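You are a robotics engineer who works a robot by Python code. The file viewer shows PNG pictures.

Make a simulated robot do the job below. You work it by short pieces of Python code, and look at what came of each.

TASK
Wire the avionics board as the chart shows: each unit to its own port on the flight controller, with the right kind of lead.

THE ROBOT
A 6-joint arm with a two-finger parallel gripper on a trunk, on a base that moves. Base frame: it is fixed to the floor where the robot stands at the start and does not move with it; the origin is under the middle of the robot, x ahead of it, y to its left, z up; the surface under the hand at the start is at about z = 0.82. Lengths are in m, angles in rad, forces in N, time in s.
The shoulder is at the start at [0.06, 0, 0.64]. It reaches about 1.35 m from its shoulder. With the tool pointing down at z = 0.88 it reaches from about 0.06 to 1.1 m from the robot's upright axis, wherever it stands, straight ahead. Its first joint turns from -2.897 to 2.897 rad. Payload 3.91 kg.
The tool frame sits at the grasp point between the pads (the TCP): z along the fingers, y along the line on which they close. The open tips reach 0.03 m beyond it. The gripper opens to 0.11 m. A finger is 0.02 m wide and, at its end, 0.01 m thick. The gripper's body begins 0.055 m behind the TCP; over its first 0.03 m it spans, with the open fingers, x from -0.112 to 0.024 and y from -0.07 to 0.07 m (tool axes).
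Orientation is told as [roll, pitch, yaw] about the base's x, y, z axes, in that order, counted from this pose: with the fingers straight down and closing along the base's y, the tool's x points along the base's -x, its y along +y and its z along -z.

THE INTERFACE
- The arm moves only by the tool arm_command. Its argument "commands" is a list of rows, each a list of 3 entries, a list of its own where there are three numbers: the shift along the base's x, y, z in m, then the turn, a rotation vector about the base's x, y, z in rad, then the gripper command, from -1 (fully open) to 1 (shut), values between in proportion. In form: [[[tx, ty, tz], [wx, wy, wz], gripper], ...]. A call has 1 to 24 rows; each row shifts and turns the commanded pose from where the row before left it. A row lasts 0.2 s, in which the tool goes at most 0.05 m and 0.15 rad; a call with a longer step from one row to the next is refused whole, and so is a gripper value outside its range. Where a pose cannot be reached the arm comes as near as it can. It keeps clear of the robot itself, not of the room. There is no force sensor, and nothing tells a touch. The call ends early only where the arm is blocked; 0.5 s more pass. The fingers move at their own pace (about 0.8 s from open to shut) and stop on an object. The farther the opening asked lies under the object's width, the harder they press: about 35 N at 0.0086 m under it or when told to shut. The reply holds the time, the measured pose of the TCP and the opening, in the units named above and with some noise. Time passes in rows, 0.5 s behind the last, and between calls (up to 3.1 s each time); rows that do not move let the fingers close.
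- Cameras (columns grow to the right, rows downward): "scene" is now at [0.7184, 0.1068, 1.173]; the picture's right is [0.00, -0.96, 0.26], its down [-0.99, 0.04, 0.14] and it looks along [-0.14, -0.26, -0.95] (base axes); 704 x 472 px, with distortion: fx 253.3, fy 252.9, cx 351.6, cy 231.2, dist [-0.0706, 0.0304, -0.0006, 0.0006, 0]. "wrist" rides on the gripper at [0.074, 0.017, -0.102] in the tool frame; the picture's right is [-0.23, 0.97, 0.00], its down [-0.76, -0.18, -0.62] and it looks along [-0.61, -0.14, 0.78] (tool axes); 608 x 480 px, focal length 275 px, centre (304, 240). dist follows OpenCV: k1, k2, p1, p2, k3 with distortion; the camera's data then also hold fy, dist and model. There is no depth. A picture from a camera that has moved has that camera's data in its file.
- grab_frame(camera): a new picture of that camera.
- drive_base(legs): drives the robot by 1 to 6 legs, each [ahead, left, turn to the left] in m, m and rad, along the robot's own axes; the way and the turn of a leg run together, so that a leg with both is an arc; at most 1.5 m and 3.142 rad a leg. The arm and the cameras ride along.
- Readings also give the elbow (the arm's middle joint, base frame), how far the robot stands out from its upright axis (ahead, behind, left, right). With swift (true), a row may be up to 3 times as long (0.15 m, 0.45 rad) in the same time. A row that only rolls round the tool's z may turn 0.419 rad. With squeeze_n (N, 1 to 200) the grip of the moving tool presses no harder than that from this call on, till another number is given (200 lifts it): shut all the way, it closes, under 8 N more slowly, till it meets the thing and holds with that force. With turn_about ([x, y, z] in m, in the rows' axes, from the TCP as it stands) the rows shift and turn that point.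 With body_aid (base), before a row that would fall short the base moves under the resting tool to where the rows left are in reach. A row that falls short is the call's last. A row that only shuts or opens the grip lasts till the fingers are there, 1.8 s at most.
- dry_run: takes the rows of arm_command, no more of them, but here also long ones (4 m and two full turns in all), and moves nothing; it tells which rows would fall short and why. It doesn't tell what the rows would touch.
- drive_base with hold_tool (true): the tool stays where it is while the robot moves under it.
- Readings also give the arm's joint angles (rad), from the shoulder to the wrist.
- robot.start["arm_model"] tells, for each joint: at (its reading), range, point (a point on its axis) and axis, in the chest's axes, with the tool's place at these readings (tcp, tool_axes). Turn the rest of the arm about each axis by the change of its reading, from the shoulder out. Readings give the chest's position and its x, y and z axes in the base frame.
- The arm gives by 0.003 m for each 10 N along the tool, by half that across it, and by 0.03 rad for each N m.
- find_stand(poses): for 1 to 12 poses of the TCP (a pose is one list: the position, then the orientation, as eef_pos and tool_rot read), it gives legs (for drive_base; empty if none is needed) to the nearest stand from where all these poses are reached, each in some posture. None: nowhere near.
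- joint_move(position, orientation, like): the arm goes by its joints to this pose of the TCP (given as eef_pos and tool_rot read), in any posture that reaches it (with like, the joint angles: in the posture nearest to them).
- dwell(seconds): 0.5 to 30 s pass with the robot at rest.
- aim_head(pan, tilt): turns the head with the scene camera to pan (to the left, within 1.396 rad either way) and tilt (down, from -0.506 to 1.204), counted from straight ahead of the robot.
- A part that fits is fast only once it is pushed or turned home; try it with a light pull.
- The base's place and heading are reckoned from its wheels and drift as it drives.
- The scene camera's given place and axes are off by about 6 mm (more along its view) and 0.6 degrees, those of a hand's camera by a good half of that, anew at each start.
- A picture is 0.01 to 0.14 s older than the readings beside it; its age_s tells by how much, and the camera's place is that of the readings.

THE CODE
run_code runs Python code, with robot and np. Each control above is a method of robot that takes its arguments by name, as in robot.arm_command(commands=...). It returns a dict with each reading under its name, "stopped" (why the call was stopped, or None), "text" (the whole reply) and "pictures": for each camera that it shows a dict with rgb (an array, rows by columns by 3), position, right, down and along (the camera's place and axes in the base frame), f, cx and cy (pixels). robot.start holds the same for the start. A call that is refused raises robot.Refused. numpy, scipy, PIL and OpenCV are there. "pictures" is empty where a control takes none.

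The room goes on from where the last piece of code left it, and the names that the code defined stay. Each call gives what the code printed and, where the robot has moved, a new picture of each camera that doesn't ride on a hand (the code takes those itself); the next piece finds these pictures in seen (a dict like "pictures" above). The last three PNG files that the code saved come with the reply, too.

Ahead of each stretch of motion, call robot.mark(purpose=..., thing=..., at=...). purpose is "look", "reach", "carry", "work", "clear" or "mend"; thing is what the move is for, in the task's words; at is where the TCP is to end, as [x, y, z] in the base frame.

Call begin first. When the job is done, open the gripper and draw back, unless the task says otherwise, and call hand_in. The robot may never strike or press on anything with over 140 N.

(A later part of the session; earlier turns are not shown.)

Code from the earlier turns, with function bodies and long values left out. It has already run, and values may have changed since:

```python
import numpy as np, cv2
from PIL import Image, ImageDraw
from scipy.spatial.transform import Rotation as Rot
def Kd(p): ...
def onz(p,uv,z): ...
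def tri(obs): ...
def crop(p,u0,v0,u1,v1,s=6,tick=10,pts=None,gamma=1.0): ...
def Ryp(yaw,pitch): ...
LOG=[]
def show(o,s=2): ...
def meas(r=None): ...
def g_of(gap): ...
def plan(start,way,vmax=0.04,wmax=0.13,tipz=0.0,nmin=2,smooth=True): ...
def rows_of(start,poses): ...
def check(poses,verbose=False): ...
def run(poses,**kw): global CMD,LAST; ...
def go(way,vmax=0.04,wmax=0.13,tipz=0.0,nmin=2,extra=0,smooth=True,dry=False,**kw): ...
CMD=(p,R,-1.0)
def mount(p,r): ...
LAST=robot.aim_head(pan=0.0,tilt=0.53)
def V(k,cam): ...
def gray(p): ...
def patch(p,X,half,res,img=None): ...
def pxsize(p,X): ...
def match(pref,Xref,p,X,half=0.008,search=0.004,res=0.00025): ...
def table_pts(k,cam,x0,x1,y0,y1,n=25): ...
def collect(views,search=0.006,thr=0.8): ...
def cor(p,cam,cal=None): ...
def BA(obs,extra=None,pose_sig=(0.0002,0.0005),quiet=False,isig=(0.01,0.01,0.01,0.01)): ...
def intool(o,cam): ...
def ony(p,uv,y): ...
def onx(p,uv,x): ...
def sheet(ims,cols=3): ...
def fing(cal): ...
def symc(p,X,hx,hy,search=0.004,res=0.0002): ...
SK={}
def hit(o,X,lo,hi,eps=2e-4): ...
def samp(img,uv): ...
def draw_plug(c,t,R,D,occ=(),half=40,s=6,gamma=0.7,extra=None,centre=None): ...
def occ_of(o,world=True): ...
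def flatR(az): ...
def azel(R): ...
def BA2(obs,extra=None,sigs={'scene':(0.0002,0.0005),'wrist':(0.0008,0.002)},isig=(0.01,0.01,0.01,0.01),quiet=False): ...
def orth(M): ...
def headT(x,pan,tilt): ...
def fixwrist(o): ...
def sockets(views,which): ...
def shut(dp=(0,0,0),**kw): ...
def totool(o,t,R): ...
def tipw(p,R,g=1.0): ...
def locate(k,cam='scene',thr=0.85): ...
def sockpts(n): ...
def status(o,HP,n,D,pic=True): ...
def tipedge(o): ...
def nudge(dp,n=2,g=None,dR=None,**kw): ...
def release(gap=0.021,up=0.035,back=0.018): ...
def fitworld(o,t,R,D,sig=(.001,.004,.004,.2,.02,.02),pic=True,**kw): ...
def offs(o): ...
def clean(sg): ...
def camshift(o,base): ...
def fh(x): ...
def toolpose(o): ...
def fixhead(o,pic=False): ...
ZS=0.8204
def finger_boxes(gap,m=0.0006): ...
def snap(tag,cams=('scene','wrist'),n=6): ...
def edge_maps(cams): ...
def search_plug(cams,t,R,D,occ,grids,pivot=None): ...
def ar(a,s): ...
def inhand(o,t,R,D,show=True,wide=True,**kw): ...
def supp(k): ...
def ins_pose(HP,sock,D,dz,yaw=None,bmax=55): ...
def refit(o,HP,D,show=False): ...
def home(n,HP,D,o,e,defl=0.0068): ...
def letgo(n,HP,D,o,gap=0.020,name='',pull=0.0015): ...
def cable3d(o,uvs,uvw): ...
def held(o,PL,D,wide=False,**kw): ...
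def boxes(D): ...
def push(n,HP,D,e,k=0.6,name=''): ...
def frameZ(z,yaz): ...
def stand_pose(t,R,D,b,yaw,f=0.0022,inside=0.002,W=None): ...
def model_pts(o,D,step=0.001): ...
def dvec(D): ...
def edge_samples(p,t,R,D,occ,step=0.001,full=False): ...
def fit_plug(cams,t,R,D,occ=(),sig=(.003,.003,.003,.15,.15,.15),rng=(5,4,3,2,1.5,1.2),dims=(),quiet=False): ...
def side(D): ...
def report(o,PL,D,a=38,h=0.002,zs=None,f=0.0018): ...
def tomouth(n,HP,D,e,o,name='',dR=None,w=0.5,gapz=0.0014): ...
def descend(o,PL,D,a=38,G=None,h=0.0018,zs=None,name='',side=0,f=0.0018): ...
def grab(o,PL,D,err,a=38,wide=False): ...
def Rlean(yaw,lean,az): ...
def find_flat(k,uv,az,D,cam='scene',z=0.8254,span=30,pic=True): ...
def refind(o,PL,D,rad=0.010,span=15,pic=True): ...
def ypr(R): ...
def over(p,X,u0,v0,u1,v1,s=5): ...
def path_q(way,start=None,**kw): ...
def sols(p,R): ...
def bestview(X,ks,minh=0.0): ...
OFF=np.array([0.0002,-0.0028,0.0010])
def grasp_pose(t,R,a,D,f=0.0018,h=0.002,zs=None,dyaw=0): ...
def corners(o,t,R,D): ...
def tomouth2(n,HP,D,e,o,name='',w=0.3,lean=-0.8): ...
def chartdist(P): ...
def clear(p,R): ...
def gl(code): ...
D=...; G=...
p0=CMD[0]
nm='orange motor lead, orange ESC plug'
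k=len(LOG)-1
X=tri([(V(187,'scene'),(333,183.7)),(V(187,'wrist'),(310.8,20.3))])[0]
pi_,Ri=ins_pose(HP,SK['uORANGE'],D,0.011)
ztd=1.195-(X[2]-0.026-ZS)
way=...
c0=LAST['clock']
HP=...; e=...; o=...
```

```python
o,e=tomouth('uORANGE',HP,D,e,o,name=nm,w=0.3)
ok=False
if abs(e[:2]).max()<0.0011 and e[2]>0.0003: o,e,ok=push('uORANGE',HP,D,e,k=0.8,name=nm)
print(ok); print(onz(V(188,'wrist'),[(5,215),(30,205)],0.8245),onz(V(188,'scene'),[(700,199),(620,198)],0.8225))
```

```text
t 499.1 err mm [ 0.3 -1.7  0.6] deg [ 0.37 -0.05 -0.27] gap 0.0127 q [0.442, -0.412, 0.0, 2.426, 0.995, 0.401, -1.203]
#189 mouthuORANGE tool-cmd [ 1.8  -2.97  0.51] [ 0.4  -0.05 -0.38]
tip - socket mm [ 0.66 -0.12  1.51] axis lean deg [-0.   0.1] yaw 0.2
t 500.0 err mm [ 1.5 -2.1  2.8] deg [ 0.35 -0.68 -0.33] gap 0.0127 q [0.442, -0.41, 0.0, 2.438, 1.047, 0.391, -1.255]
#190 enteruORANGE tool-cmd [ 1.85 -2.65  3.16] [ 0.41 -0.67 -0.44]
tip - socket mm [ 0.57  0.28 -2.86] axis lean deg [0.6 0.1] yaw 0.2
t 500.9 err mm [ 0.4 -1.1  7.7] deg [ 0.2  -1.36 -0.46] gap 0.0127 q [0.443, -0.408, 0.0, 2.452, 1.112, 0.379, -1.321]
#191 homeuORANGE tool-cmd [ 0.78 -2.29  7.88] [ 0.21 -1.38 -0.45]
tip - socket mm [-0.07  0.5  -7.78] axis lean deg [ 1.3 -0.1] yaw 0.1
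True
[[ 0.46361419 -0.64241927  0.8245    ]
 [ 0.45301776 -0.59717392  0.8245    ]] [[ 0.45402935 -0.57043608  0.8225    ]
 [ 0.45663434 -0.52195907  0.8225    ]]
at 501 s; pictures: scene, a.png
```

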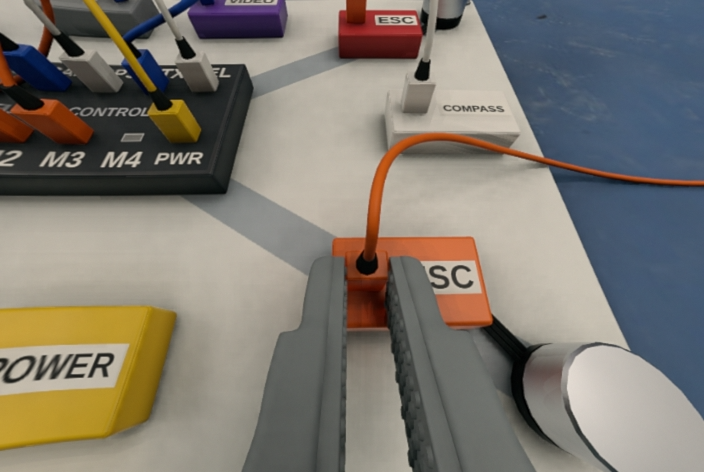

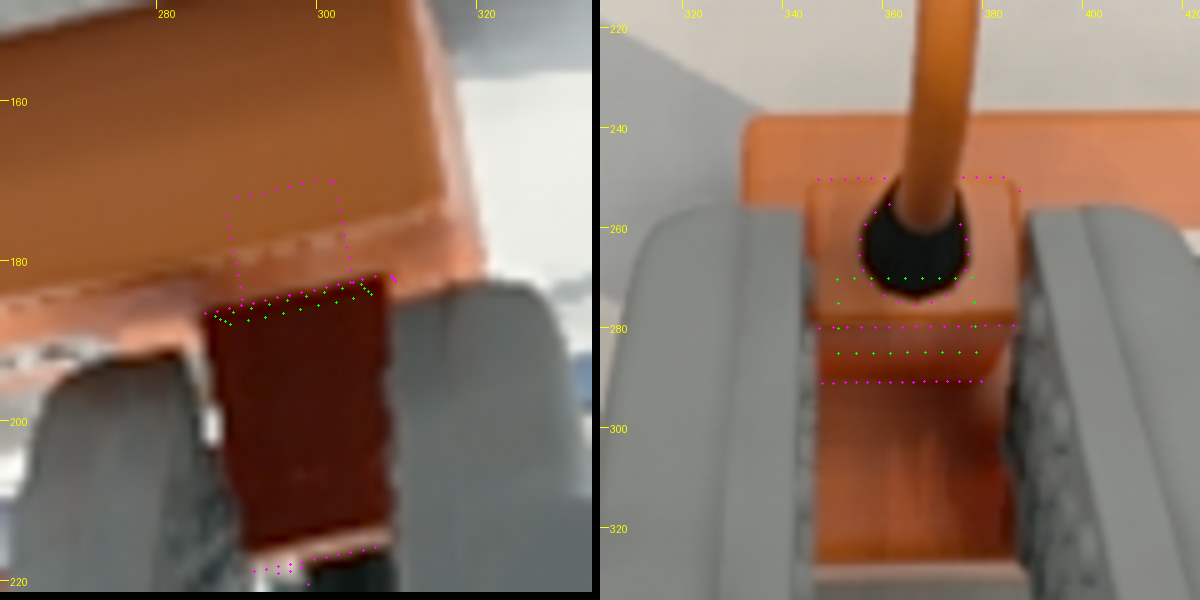

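```python
out=letgo('uORANGE',HP,D,o,gap=0.021,name=nm)
if out is not None:
    nm='orange motor lead, M4 plug'; PL=(np.array([0.456,-0.662,0.8253]),flatR(-88)); pg,Rg=grasp_pose(*PL,35,D)
    robot.mark(purpose='reach',thing=nm,at=[float(v) for v in pg])
    c0=LAST['clock']; go([out,tipw([0.375,-0.43,0.96],Ryp(26,-28),G),tipw([0.42,-0.59,0.94],Ryp(72,10),G),(pg+[0,0,0.048]-OFF,Rg,G)],tipz=0.03,extra=1)
    if LAST['clock']!=c0:
        o=snap('hoverDb'); PL=refind(o,PL,D,rad=0.014,span=21); Image.fromarray(o['wrist']['rgb']).save('w.png')
```

```text
t 501.7 err mm [ 1.4 -0.8 -0.8] deg [ 0.37 -0.05 -0.39] gap 0.0127 q [0.44, -0.407, 0.0, 2.442, 1.042, 0.387, -1.253]
#192 pulluORANGE tool-cmd [ 1.3  -2.39  0.1 ] [ 0.38 -0.2  -0.43]
tip - socket mm [-0.26  0.52 -7.73] axis lean deg [0.1 0.1] yaw 0.2
t 502.2 err mm [ 1.2 -0.6 -1. ] deg [ 0.37 -0.05 -0.33] gap 0.0206 q [0.44, -0.407, 0.0, 2.442, 1.04, 0.387, -1.251]
rows 21 margin [2.21 1.01 0.12 1.82 0.66 1.15] maxstep [0.05 0.06 0.09 0.13 0.16 0.11] end [ 0.53  0.09  0.    1.86 -0.65  0.95 -1.8 ]
t 507.5 err mm [-0.3  0.   0.6] deg [ 0.11 -0.23 -0.28] gap 0.0238 q [0.531, 0.08, 0.0, 1.868, -0.641, 0.944, -1.805]
#193 hoverDb tool-cmd [ 1.92 -1.23 -0.1 ] [ 0.14 -0.26 -0.26]
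fit n [42, 59] rms 0.23 move [ 1.4  0.6 -0.1] [-0.3  1.9  0.1] sd [0.13 0.09 0.12] [0.3 0.4 0.8] 
plug [ 451.4 -652.2  826.7] [-94.3   1.9  -0.1]
at 508 s; pictures: scene, a.png, w.png
```

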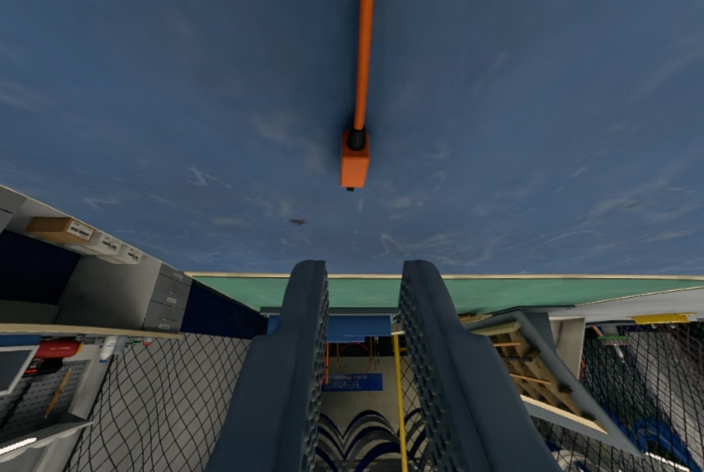

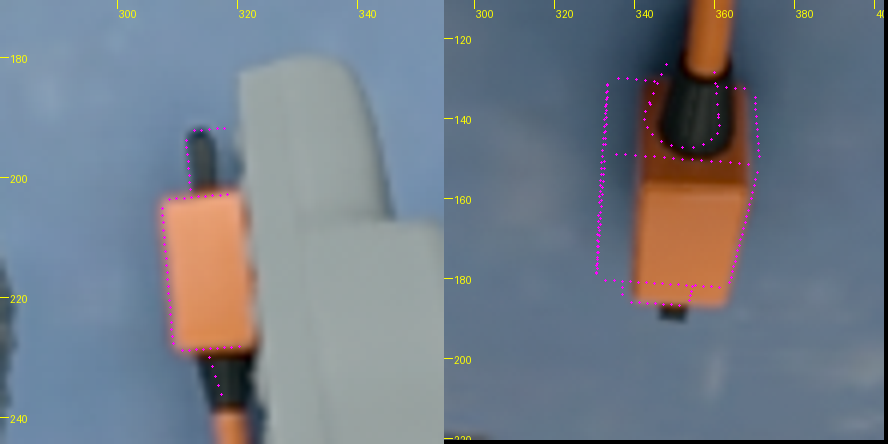

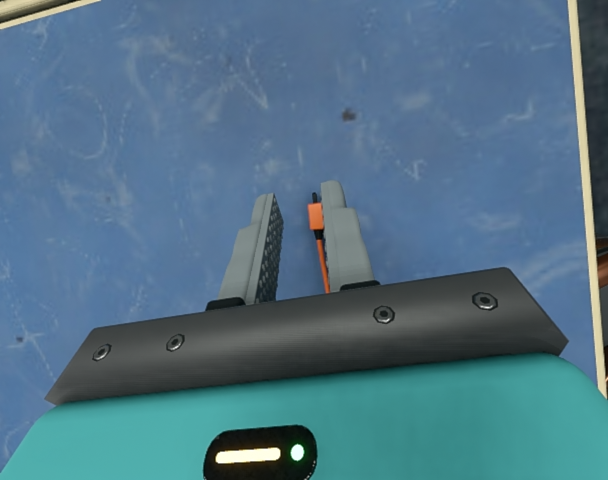

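```python
Ds=side(D); PS=refind(o,(np.array([PL[0][0]+0.002,PL[0][1],0.8274]),flatR(-94)),Ds,rad=0.004,span=9); PS=(PS[0],flatR(azel(PS[1])[0]))
Image.open('a.png').save('b.png')
az=azel(PS[1])[0]; lat=np.array([np.cos(np.radians(az+90)),np.sin(np.radians(az+90)),0]); print(lat)
p1,Rg=grasp_pose(*PS,38,D,f=-0.0055,h=0.0103); off=np.array([0.0012,-0.0018,0.0004])
robot.mark(purpose='work',thing='tip flat: '+nm,at=[float(v) for v in p1+lat*0.016])
ps=plan(CMD,[(p1-off+lat*0.0035+[0,0,0.015],Rg,G),(p1-off+lat*0.0035,Rg,G)],vmax=0.02,tipz=0.025)
ps+=[(p1-off+lat*d,Rg,G) for d in (0.006,0.010,0.014,0.0165)]
run(ps)
o=snap('tipDb'); PL=refind(o,(np.array([*(PS[0]+lat*0.012)[:2],0.8253]),PS[1]),D,rad=0.006,span=21); Image.fromarray(o['wrist']['rgb']).save('w.png')
```

```text
fit n [51, 131] rms 0.34 move [-0.2  0.4 -0.3] [-1.2 -1.   1.4] sd [0.11 0.04 0.11] [0.2 0.4 0.3] 
plug [ 453.3 -652.   827.2] [-92.2  -1.   -1.4]
[ 0.99926292 -0.03838781  0.        ]
t 509.3 err mm [ 0.1 -0.8  0.9] deg [ 0.18 -0.23 -0.02] gap 0.0238 q [0.501, 0.127, 0.0, 1.895, -0.752, 0.937, -1.618]
#194 tipDb tool-cmd [ 0.9  -1.74 -0.2 ] [ 0.14 -0.22 -0.03]
fit n [40, 59] rms 0.31 move [-0.1  0.5  0.2] [ 1.2 -1.2 -1.5] sd [0.11 0.1  0.1 ] [0.4 0.4 0.6] 
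plug [ 461.7 -652.8  825.2] [-82.   -1.3   1.5]
at 509 s; pictures: scene, b.png, a.png, w.png
```

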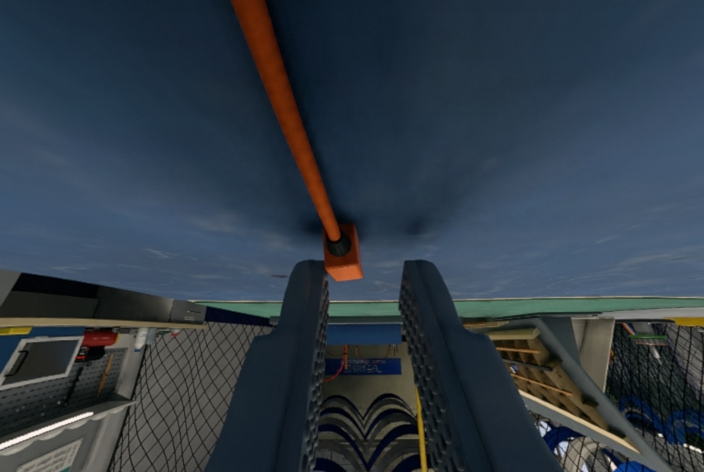

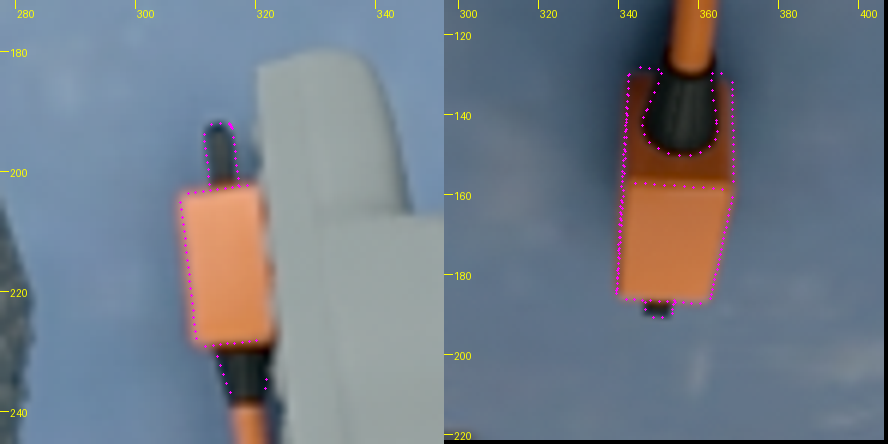

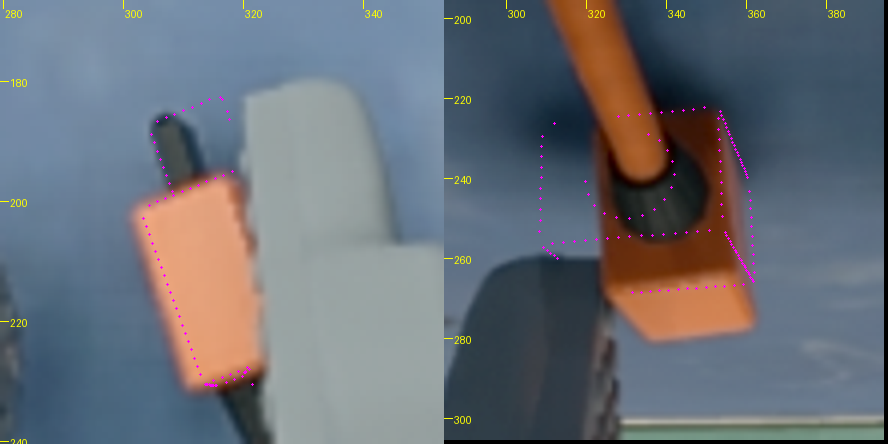

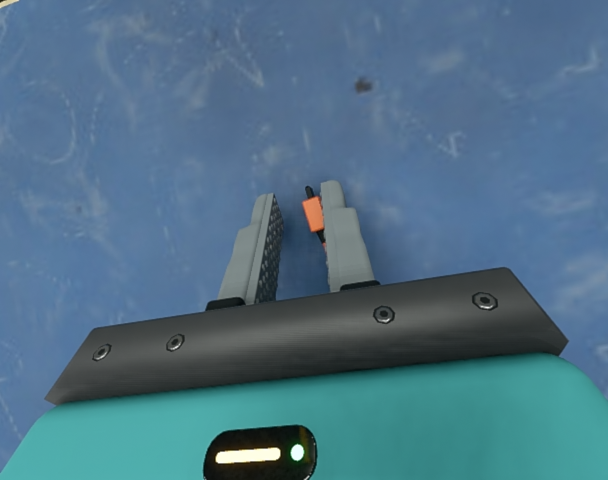

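```python
PS=refind(o,(np.array([0.4635,-0.6525,0.8274]),flatR(-83)),Ds,rad=0.003,span=9); PS=(PS[0],flatR(azel(PS[1])[0]))
az=azel(PS[1])[0]; lat=np.array([np.cos(np.radians(az+90)),np.sin(np.radians(az+90)),0])
p1,Rg=grasp_pose(*PS,38,D,f=-0.0045,h=0.0068); tgt=p1+lat*(0.0119-0.00485-0.0015)
robot.mark(purpose='mend',thing='tip flat: '+nm,at=[float(v) for v in tgt+lat*0.017+[0,0,0.007]])
pc=tgt-offs(o); run([((CMD[0]+pc)/2-lat*0.001,Rot.from_rotvec(Rot.from_matrix(Rg@CMD[1].T).as_rotvec()/2).as_matrix()@CMD[1],G),(pc-lat*0.0007,Rg,G),(pc,Rg,G)])
o=snap('tipDb2'); PS=fitworld(o,*PS,Ds,sig=(.001,.003,.003,.1,.05,.05)); corners(o,*PS,Ds)
tt,Rt=toolpose(o); print('hand centre beside plug %.1f mm'%((tt+Rt[:,2]*0.03-(PS[0]-PS[1][:,2]*0.01))@lat*1e3),LAST['finger_gap'])
```

```text
fit n [70, 113] rms 0.29 move [ 0.1  0.4 -0.3] [ 1.2 -0.4 -5.4] sd [0.06 0.04 0.09] [0.2 0.3 0.3] 
plug [ 463.5 -652.   827.5] [-84.8  -0.4   5.4]
t 510.5 err mm [-0.6 -1.   0.7] deg [ 0.26 -0.16 -0.41] gap 0.0238 q [0.513, 0.103, 0.0, 1.932, -0.744, 0.845, -1.724]
#195 tipDb2 tool-cmd [ 1.01 -2.18 -0.11] [ 0.26 -0.18 -0.36]
fit n [66, 89] rms 0.31 move [-0.3  0.4  0.1] [ 0.9 -0.2  0.2] sd [0.06 0.06 0.09] [0.2 0.3 0.4] 
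plug [ 463.1 -652.1  827.2] [-83.9  -0.2  -0.2]
c1: s 7.5 depth 7.0 side -6.0 | c2 behind front -4.9 | z of c1 827.2
hand centre beside plug 6.3 mm 0.0238
at 510 s; pictures: scene, a.png
```

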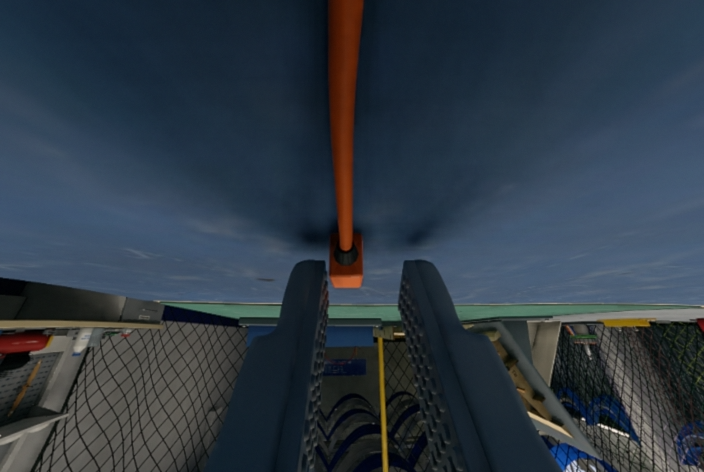

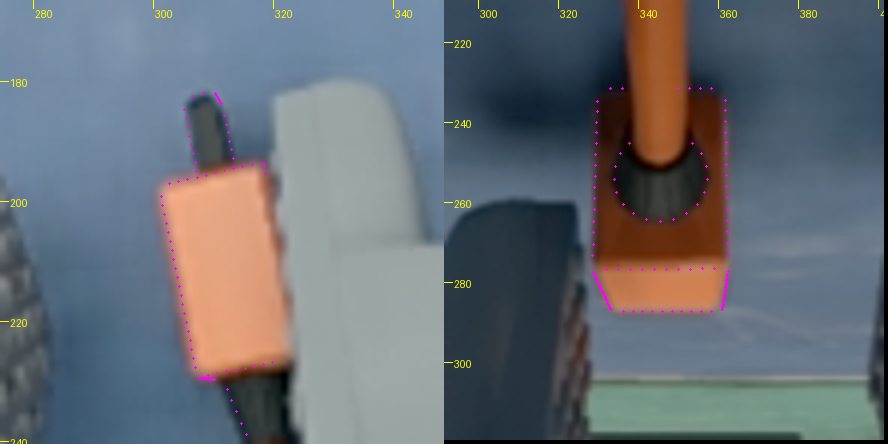

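```python
import inspect
p0,Rr,g=CMD
path=[(0.8,1.5),(3.1,4.5),(6.1,6.4),(9.6,7.5),(13.6,7.8),(16.6,7.5)]
robot.mark(purpose='mend',thing='tip the orange motor lead plug flat',at=[float(v) for v in p0+lat*0.0166+[0,0,0.0075]])
run([(p0+lat*dl*1e-3+[0,0,dz*1e-3],Rr,G) for dl,dz in path])
o=snap('tipped'); show(o,2)
```

```text
t 512.0 err mm [ 0.5 -2.5  0.4] deg [ 0.25 -0.11 -0.44] gap 0.0238 q [0.499, 0.12, 0.0, 1.894, -0.735, 0.869, -1.731]
#196 tipped tool-cmd [ 1.25 -2.89  0.57] [ 0.28 -0.16 -0.39]
at 512 s; pictures: scene, s.png, w.png
```

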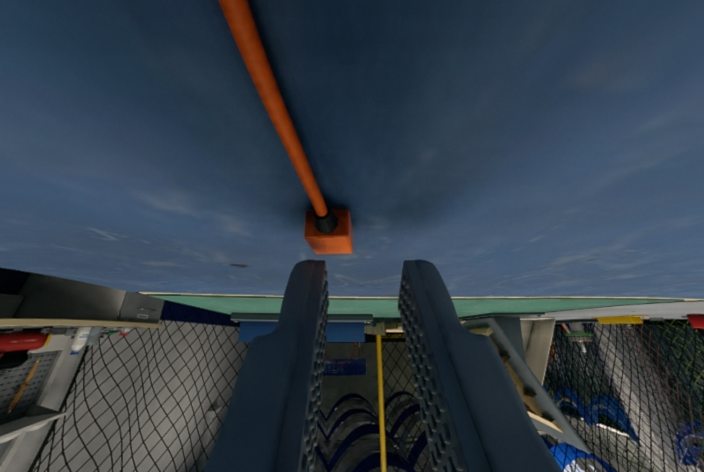

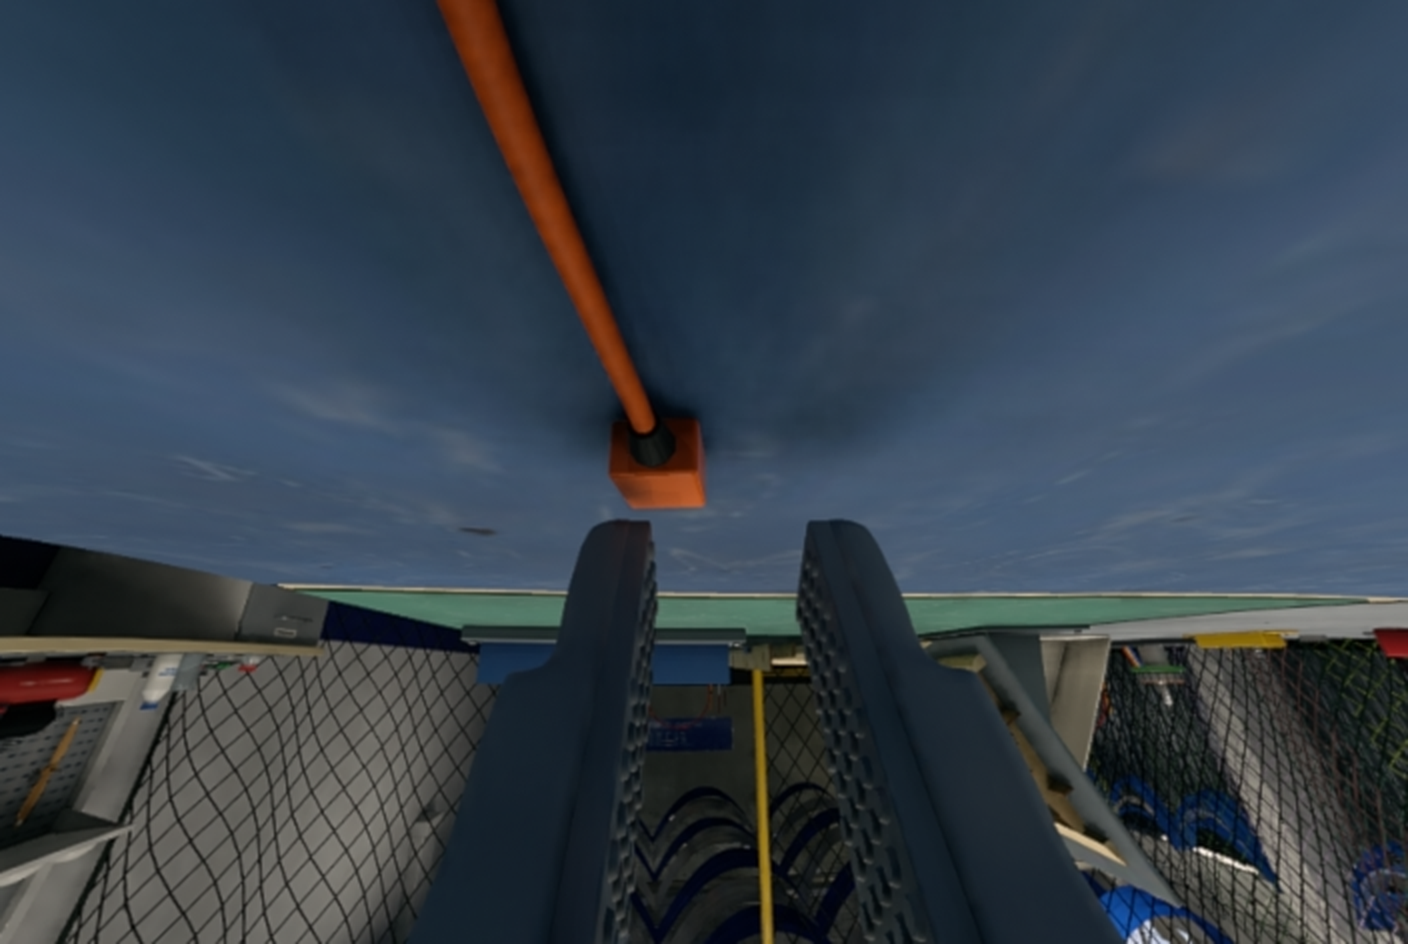

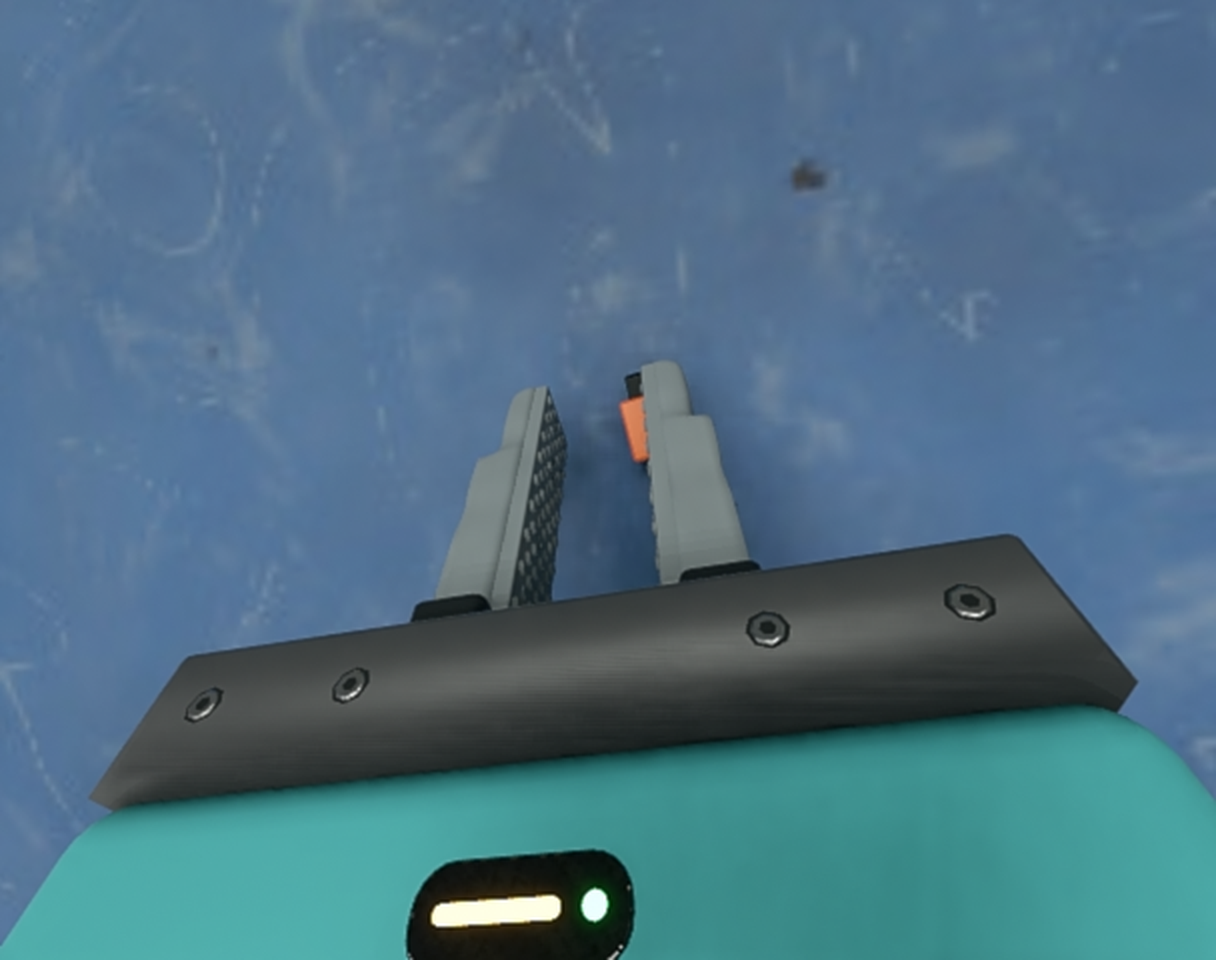

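```python
t=PS[0]+lat*0.0125; t[2]=0.8253
PL=refind(o,(t,flatR(-83.9)),D,rad=0.008,span=18)
print(PL[0],azel(PL[1]))
```

```text
fit n [33, 113] rms 0.36 move [-0.1  0.1 -0.3] [ 0.1  0.1 -1.3] sd [0.07 0.05 0.12] [0.3 0.3 0.4] 
plug [ 474.8 -651.1  825.2] [-80.8   0.1   1.3]
[ 0.47480836 -0.65113355  0.82518513] [-80.8   0.1   1.3]
at 512 s; pictures: a.png
```

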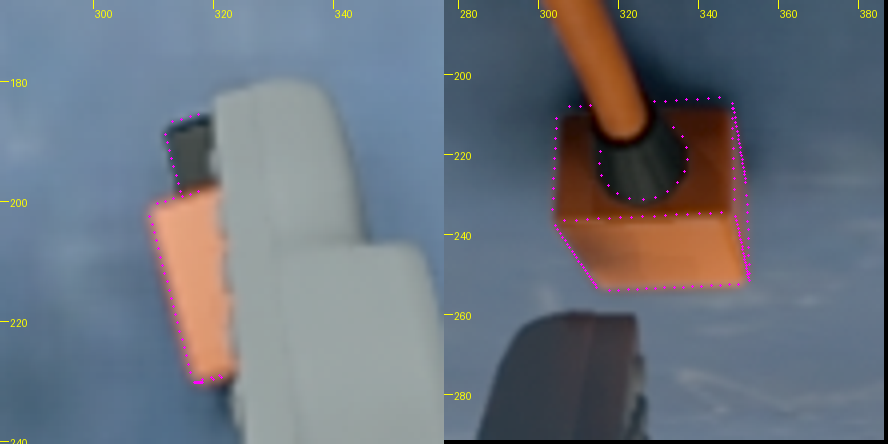

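```python
o,PL,err=descend(o,PL,D,a=38,name=nm,f=0.002)
print(err)
```

```text
rows 3 margin [2.36 1.56 0.61 2.11 1.14 1.22] maxstep [0.01 0.01 0.03 0.01 0.04 0.03] end [ 0.5   0.1   0.    1.96 -0.75  0.8  -1.76]
t 513.2 err mm [ 0.5 -1.5  0.7] deg [ 0.32 -0.09 -0.42] gap 0.0238 q [0.508, 0.094, 0.0, 1.953, -0.74, 0.799, -1.775]
#197 down tool-cmd [ 1.09 -2.2   0.91] [ 0.32 -0.08 -0.35]
fit n [120, 84] rms 0.32 move [ 0.2 -0.  -0.1] [ 0.4 -1.8  0.4] sd [0.06 0.07 0.06] [0.2 0.3 0.5] 
plug [ 474.8 -651.   825.3] [-80.4  -1.7   0.9]
c1: s 0.1 depth 8.7 side -0.4 | c2 behind front 2.8 | z of c1 822.1
off [ 0.6  0.6 -0.1] yaw off -0.7
[ 0.00060276  0.00055747 -0.00008558]
at 513 s; pictures: scene, a.png
```

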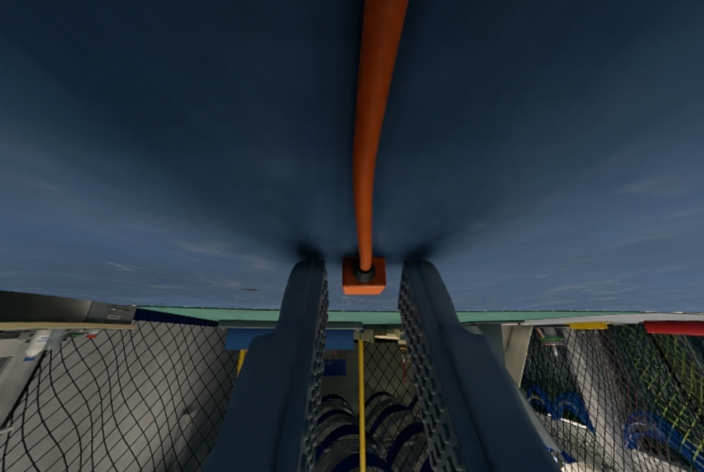

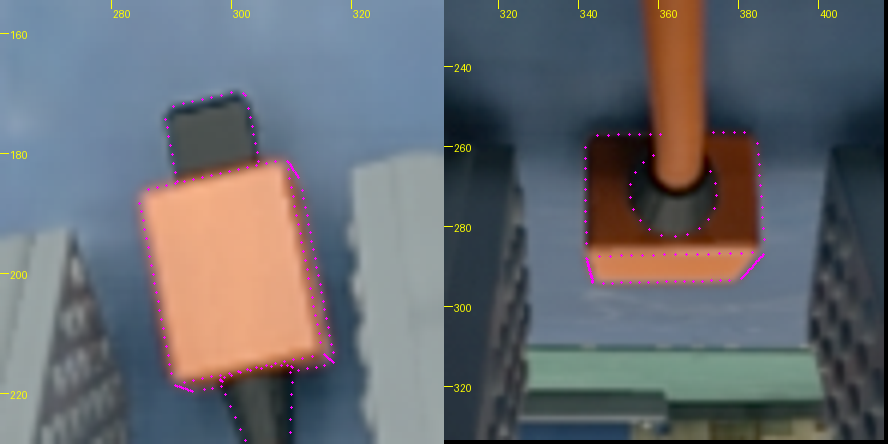

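```python
o,HP=grab(o,PL,D,err)
print(SK['M4'], SK.keys())
for k in range(len(LOG)-45,len(LOG)):
    l=LOG[k]; c=l['cmd']; print(k,l['tag'],(c[0]).round(3),np.round(ypr(c[1]),1))
```

```text
t 513.7 err mm [ 0.9 -1.5  1.4] deg [ 0.25 -0.01 -0.21] gap 0.0131 q [0.508, 0.096, 0.0, 1.95, -0.738, 0.801, -1.777]
#198 shut tool-cmd [ 1.89 -2.    1.33] [ 0.39 -0.02 -0.35]
expected angle 50.7 [ 6.5  0.  38. ]
fit n [51, 43] rms 0.28 move [-0.  -0.  -0.2] [ 0.5 -0.3  0.5] sd [0.06 0.09 0.07] [0.3 0.3 0.5] 
in hand [ 7.01 -0.01 37.07] angle 53.3 side tilt -0.5 twist 0.5 tip [13.35 -0.08 41.79]
c1: s -0.0 depth 8.5 side 0.3 | c2 behind front 2.4 | z of c1 822.5
[ 0.4720371  -0.22499482  0.8507    ] dict_keys(['RC', 'CAM', 'GPS', 'VTX', 'TEL', 'M1', 'M2', 'M3', 'M4', 'PWR', 'uBLUE', 'uCAMERA', 'uVIDEO', 'uRED', 'uCOMPASS', 'uORANGE', 'uPOWER', 'uMODEM', 'uGREEN', 'uRX'])
154 enteruMODEM [ 0.342 -0.148  0.879] [ -0.9 -54. ]
155 homeuMODEM [ 0.342 -0.148  0.87 ] [ -0.9 -54. ]
156 pulluMODEM [ 0.342 -0.148  0.878] [ -0.9 -54. ]
157 hoverW3c [ 0.428 -0.411  0.922] [90. 27.]
158 down [ 0.439 -0.445  0.862] [89.7 34. ]
159 shut [ 0.438 -0.445  0.862] [89.7 34. ]
160 hoverTEL [ 0.486 -0.252  0.899] [ -0.9 -55.1]
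161 mouthTEL [ 0.485 -0.252  0.888] [ -0.9 -55.1]
162 enterTEL [ 0.485 -0.251  0.881] [ -0.9 -55.1]
163 homeTEL [ 0.485 -0.251  0.87 ] [ -0.9 -55.1]
164 pullTEL [ 0.485 -0.251  0.878] [ -0.9 -55.1]
165 hoverY [0.49  0.394 0.89 ] [-99.3  38. ]
166 down [0.489 0.396 0.85 ] [-97.4  38. ]
167 shut [0.489 0.396 0.851] [-97.4  38. ]
168 hangY [ 0.42  -0.374  1.148] [-90. -22.]
169 hangYb [ 0.42  -0.374  1.148] [-90. -22.]
170 hoverPOWER [ 0.342 -0.197  0.897] [ -0.9 -52.3]
171 mouthuPOWER [ 0.342 -0.197  0.887] [ -0.9 -52.3]
172 enteruPOWER [ 0.342 -0.197  0.88 ] [ -0.9 -52.3]
173 homeuPOWER [ 0.342 -0.197  0.87 ] [ -0.9 -52.3]
174 pulluPOWER [ 0.342 -0.197  0.878] [ -0.9 -52.3]
175 hoverYb [ 0.433 -0.399  0.904] [90. 31.]
176 down [ 0.433 -0.393  0.862] [86.3 33.5]
177 shut [ 0.432 -0.394  0.862] [86.3 33.5]
178 hoverPWR [ 0.447 -0.251  0.898] [ -0.9 -56.5]
179 mouthPWR [ 0.446 -0.252  0.886] [ -0.9 -56.5]
180 enterPWR [ 0.446 -0.251  0.88 ] [ -0.9 -56.5]
181 homePWR [ 0.446 -0.251  0.869] [ -0.9 -56.5]
182 pullPWR [ 0.446 -0.251  0.878] [ -0.9 -56.5]
183 hoverD [ 0.562 -0.495  0.889] [ 2.7 36. ]
184 down [ 0.562 -0.495  0.851] [ 2.9 36. ]
185 shut [ 0.562 -0.495  0.851] [ 2.9 36. ]
186 hangD [ 0.43  -0.578  1.222] [-90. -24.]
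187 hangDb [ 0.43  -0.578  1.222] [-90. -24.]
188 hoverORANGE [ 0.368 -0.34   0.896] [ -0.9 -54. ]
189 mouthuORANGE [ 0.367 -0.34   0.887] [ -0.9 -54. ]
190 enteruORANGE [ 0.367 -0.34   0.88 ] [ -0.9 -54. ]
191 homeuORANGE [ 0.367 -0.34   0.87 ] [ -0.9 -54. ]
192 pulluORANGE [ 0.367 -0.34   0.878] [ -0.9 -54. ]
193 hoverDb [ 0.455 -0.633  0.899] [92. 35.]
194 tipDb [ 0.469 -0.631  0.859] [87.8 38. ]
195 tipDb2 [ 0.466 -0.629  0.856] [95.2 38. ]
196 tipped [ 0.483 -0.627  0.864] [95.2 38. ]
197 down [ 0.47  -0.621  0.85 ] [99.2 38. ]
198 shut [ 0.47  -0.621  0.85 ] [99.2 38. ]
at 514 s; pictures: scene, a.png
```

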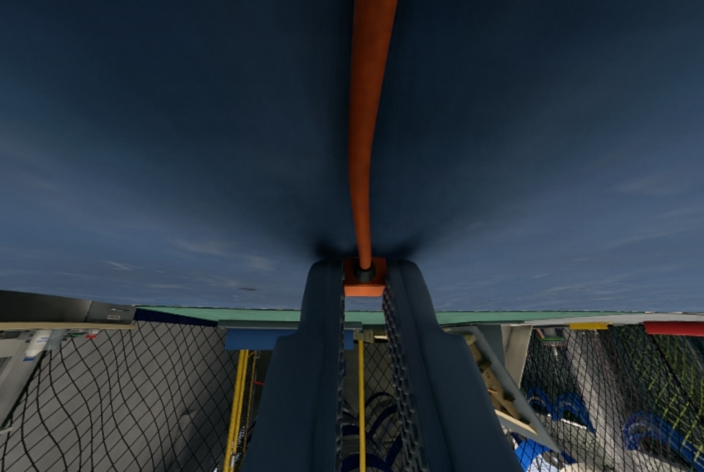

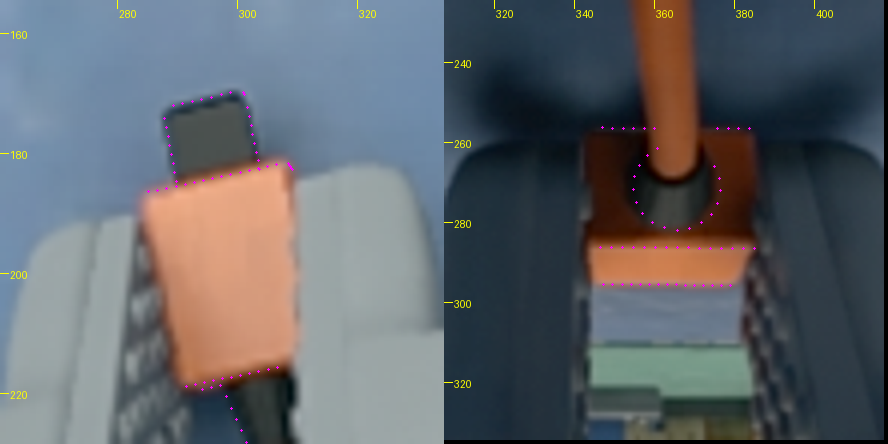

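```python
for k,nmf in ((188,'a.png'),(182,'b.png'),(187,'c.png')):
    l=LOG[k]
    a=Image.fromarray(l['scene']['rgb']); b=Image.fromarray(l['wrist']['rgb'])
    im=Image.new('RGB',(704+608,480)); im.paste(a,(0,0)); im.paste(b,(704,0)); im=im.resize((1640,600),Image.LANCZOS); im.save(nmf)
for k,v in SK.items(): print(k,(v*1e3).round(0))
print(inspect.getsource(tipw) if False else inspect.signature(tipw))
for k in range(95,155):
    l=LOG[k]; c=l['cmd']; print(k,l['tag'],(c[0]).round(3),np.round(ypr(c[1]),1))
```

```text
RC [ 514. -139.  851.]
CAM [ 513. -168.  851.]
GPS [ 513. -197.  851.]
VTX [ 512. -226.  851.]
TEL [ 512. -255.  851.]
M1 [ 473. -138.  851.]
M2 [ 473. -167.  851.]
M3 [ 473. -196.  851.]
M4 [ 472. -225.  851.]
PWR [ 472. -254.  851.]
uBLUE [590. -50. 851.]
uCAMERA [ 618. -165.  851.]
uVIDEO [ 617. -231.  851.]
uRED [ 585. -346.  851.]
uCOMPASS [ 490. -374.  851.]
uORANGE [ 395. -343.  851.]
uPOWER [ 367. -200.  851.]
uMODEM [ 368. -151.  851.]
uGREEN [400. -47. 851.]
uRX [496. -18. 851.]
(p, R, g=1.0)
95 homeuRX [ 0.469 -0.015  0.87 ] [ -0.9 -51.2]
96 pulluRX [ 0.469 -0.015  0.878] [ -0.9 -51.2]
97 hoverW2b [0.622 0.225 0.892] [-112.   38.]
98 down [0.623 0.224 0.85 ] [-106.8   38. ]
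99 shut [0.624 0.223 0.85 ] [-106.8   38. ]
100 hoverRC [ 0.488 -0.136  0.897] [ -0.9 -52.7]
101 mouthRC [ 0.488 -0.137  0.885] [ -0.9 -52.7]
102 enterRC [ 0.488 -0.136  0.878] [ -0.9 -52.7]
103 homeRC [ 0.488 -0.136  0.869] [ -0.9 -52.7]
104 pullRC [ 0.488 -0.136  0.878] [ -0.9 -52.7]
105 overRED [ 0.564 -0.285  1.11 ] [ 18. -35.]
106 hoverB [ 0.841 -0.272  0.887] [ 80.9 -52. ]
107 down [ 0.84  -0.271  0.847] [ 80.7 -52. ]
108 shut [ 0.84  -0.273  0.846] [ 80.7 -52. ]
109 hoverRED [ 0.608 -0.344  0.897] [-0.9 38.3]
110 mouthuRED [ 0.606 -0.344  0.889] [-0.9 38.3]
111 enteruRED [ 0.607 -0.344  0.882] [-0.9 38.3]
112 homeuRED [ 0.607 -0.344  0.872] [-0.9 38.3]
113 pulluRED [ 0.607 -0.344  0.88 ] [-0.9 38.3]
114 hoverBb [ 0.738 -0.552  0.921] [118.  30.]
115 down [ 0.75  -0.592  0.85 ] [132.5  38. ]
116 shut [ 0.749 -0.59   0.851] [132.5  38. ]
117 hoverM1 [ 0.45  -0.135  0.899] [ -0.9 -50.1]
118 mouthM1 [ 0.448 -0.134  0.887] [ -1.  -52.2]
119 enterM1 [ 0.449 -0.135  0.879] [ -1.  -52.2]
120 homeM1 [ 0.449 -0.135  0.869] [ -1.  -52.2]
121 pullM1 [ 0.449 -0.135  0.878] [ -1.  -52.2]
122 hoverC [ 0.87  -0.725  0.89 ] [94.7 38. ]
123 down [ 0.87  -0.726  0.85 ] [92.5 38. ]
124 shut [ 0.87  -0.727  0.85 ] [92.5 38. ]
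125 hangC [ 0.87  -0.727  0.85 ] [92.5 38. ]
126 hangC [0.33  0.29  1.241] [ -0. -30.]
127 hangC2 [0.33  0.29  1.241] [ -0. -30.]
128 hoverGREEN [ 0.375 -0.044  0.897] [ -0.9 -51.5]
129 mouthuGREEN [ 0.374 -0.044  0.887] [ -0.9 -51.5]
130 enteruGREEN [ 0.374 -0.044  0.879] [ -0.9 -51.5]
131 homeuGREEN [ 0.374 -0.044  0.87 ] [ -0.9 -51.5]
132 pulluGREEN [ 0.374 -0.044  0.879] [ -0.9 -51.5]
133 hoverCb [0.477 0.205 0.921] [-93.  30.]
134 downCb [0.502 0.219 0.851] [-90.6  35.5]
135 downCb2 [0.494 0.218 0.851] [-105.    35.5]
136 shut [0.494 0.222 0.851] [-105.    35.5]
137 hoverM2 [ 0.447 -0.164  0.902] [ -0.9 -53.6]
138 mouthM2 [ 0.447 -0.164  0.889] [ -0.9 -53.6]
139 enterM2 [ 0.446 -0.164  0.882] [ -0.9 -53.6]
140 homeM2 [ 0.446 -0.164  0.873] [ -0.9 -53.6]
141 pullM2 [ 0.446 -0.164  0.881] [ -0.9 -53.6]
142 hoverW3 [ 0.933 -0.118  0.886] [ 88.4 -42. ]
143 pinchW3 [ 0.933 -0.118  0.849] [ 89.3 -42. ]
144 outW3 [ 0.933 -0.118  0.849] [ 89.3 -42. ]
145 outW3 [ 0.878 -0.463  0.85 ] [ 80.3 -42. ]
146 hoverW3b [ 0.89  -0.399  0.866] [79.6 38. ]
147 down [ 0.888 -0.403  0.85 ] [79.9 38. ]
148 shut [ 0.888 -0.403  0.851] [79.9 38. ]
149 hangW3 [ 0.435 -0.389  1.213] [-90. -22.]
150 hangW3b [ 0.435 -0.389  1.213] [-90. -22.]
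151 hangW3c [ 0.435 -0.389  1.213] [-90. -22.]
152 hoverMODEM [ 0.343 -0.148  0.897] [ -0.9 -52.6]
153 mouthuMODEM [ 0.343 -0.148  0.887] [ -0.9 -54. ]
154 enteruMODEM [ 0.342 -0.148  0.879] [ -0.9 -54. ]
at 514 s; pictures: a.png, b.png, c.png
```

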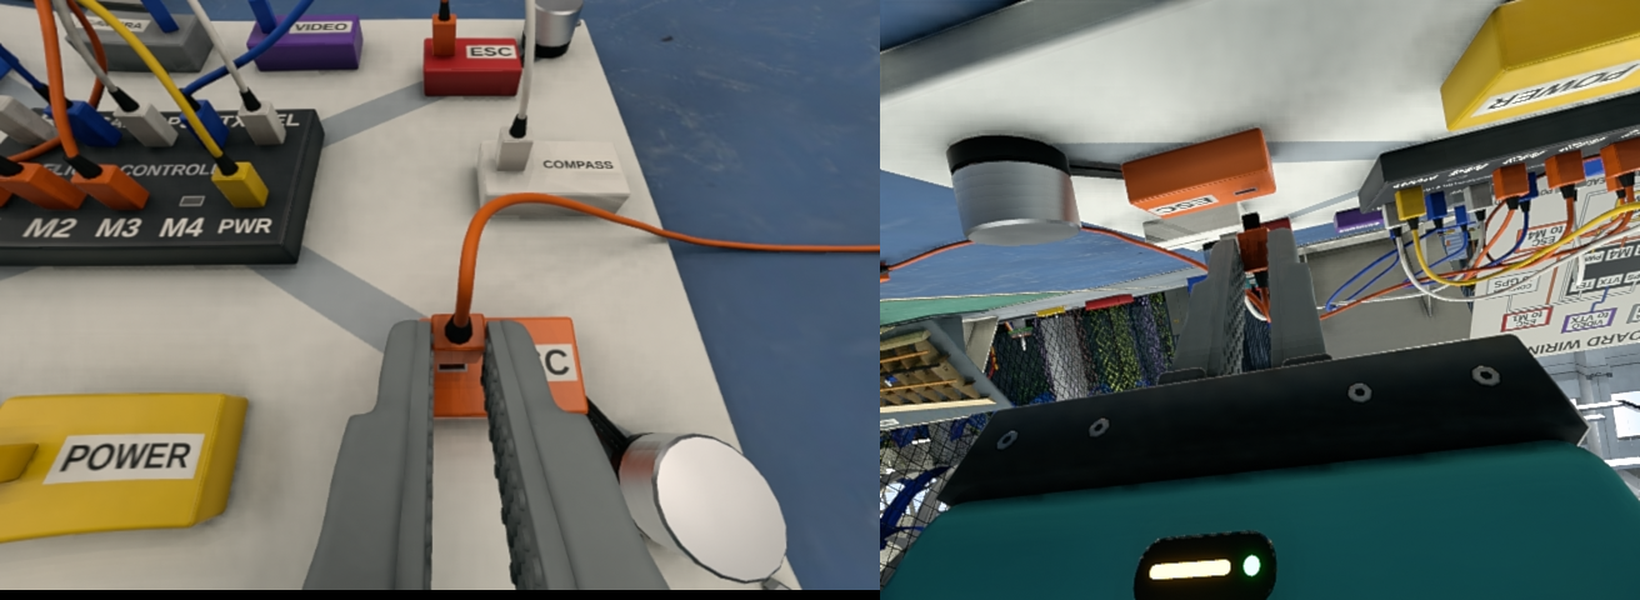

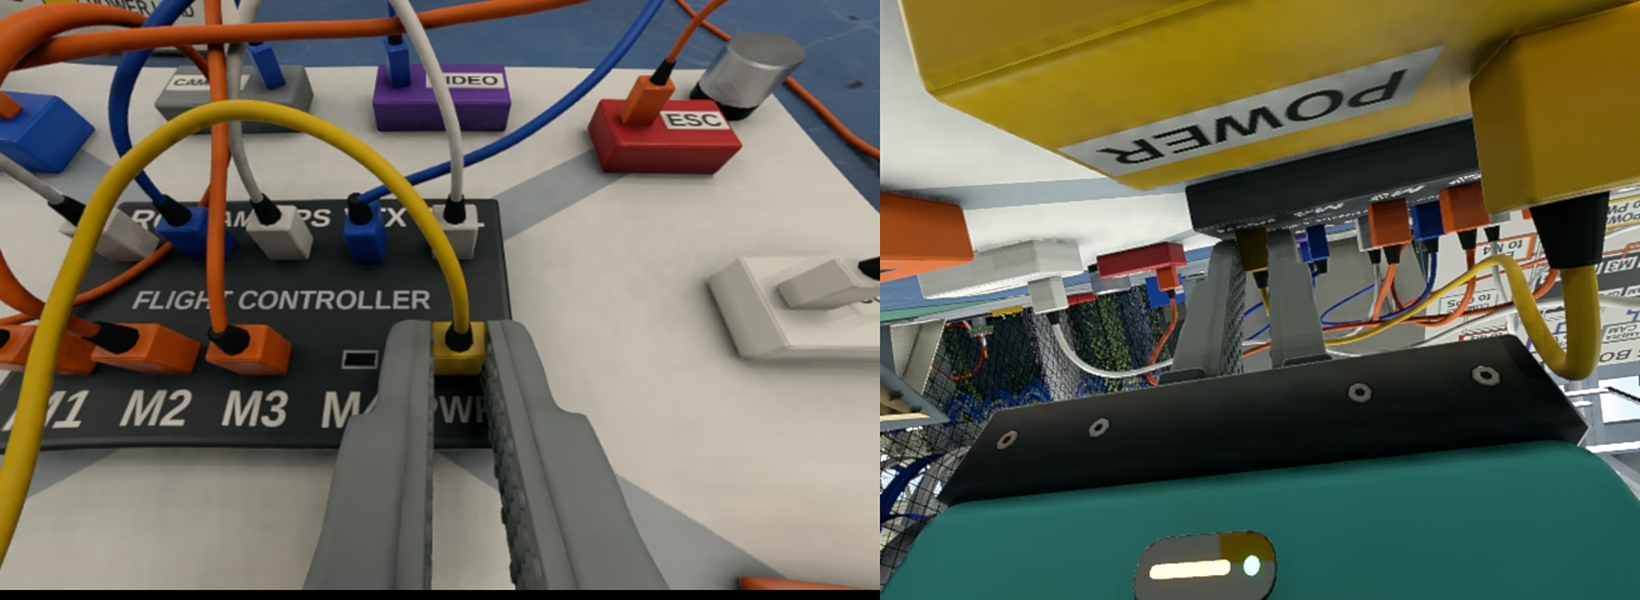

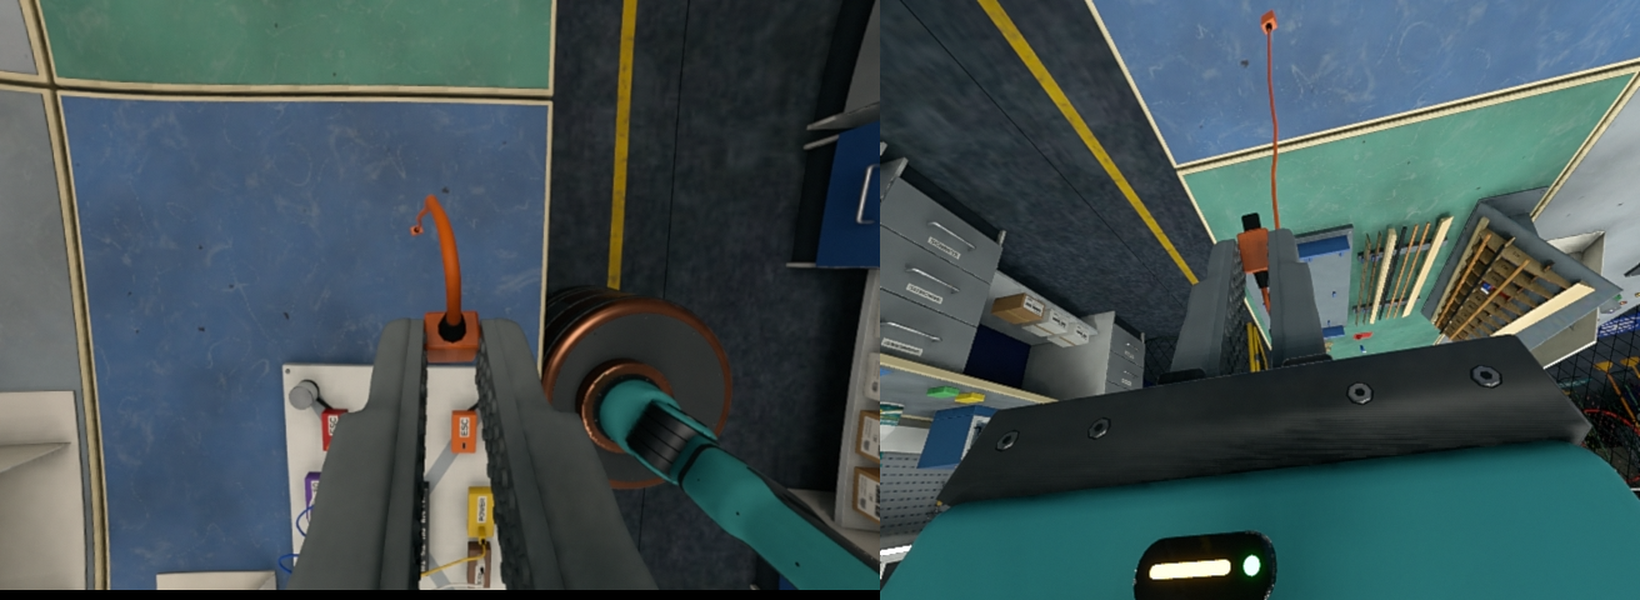

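```python
import cv2
ims=[]
for k in (188,192):
    for c in ('scene','wrist'):
        p=V(k,c); print(k,c,np.round(p['position'],3))
a=Image.fromarray(LOG[192]['wrist']['rgb']).crop((300,60,608,260)).resize((1540,1000),Image.LANCZOS); a.save('a.png')
a=Image.fromarray(LOG[192]['scene']['rgb']).crop((0,0,352,236)).resize((1408,944),Image.LANCZOS); a.save('b.png')
l=LOG[186]
a=Image.fromarray(l['scene']['rgb']).crop((200,280,480,472)).resize((1400,960),Image.LANCZOS); a.save('c.png')
```

```text
188 scene [ 0.374 -0.337  0.964]
188 wrist [ 0.243 -0.32   0.894]
192 scene [ 0.372 -0.337  0.946]
192 wrist [ 0.241 -0.319  0.876]
at 514 s; pictures: a.png, b.png, c.png
```

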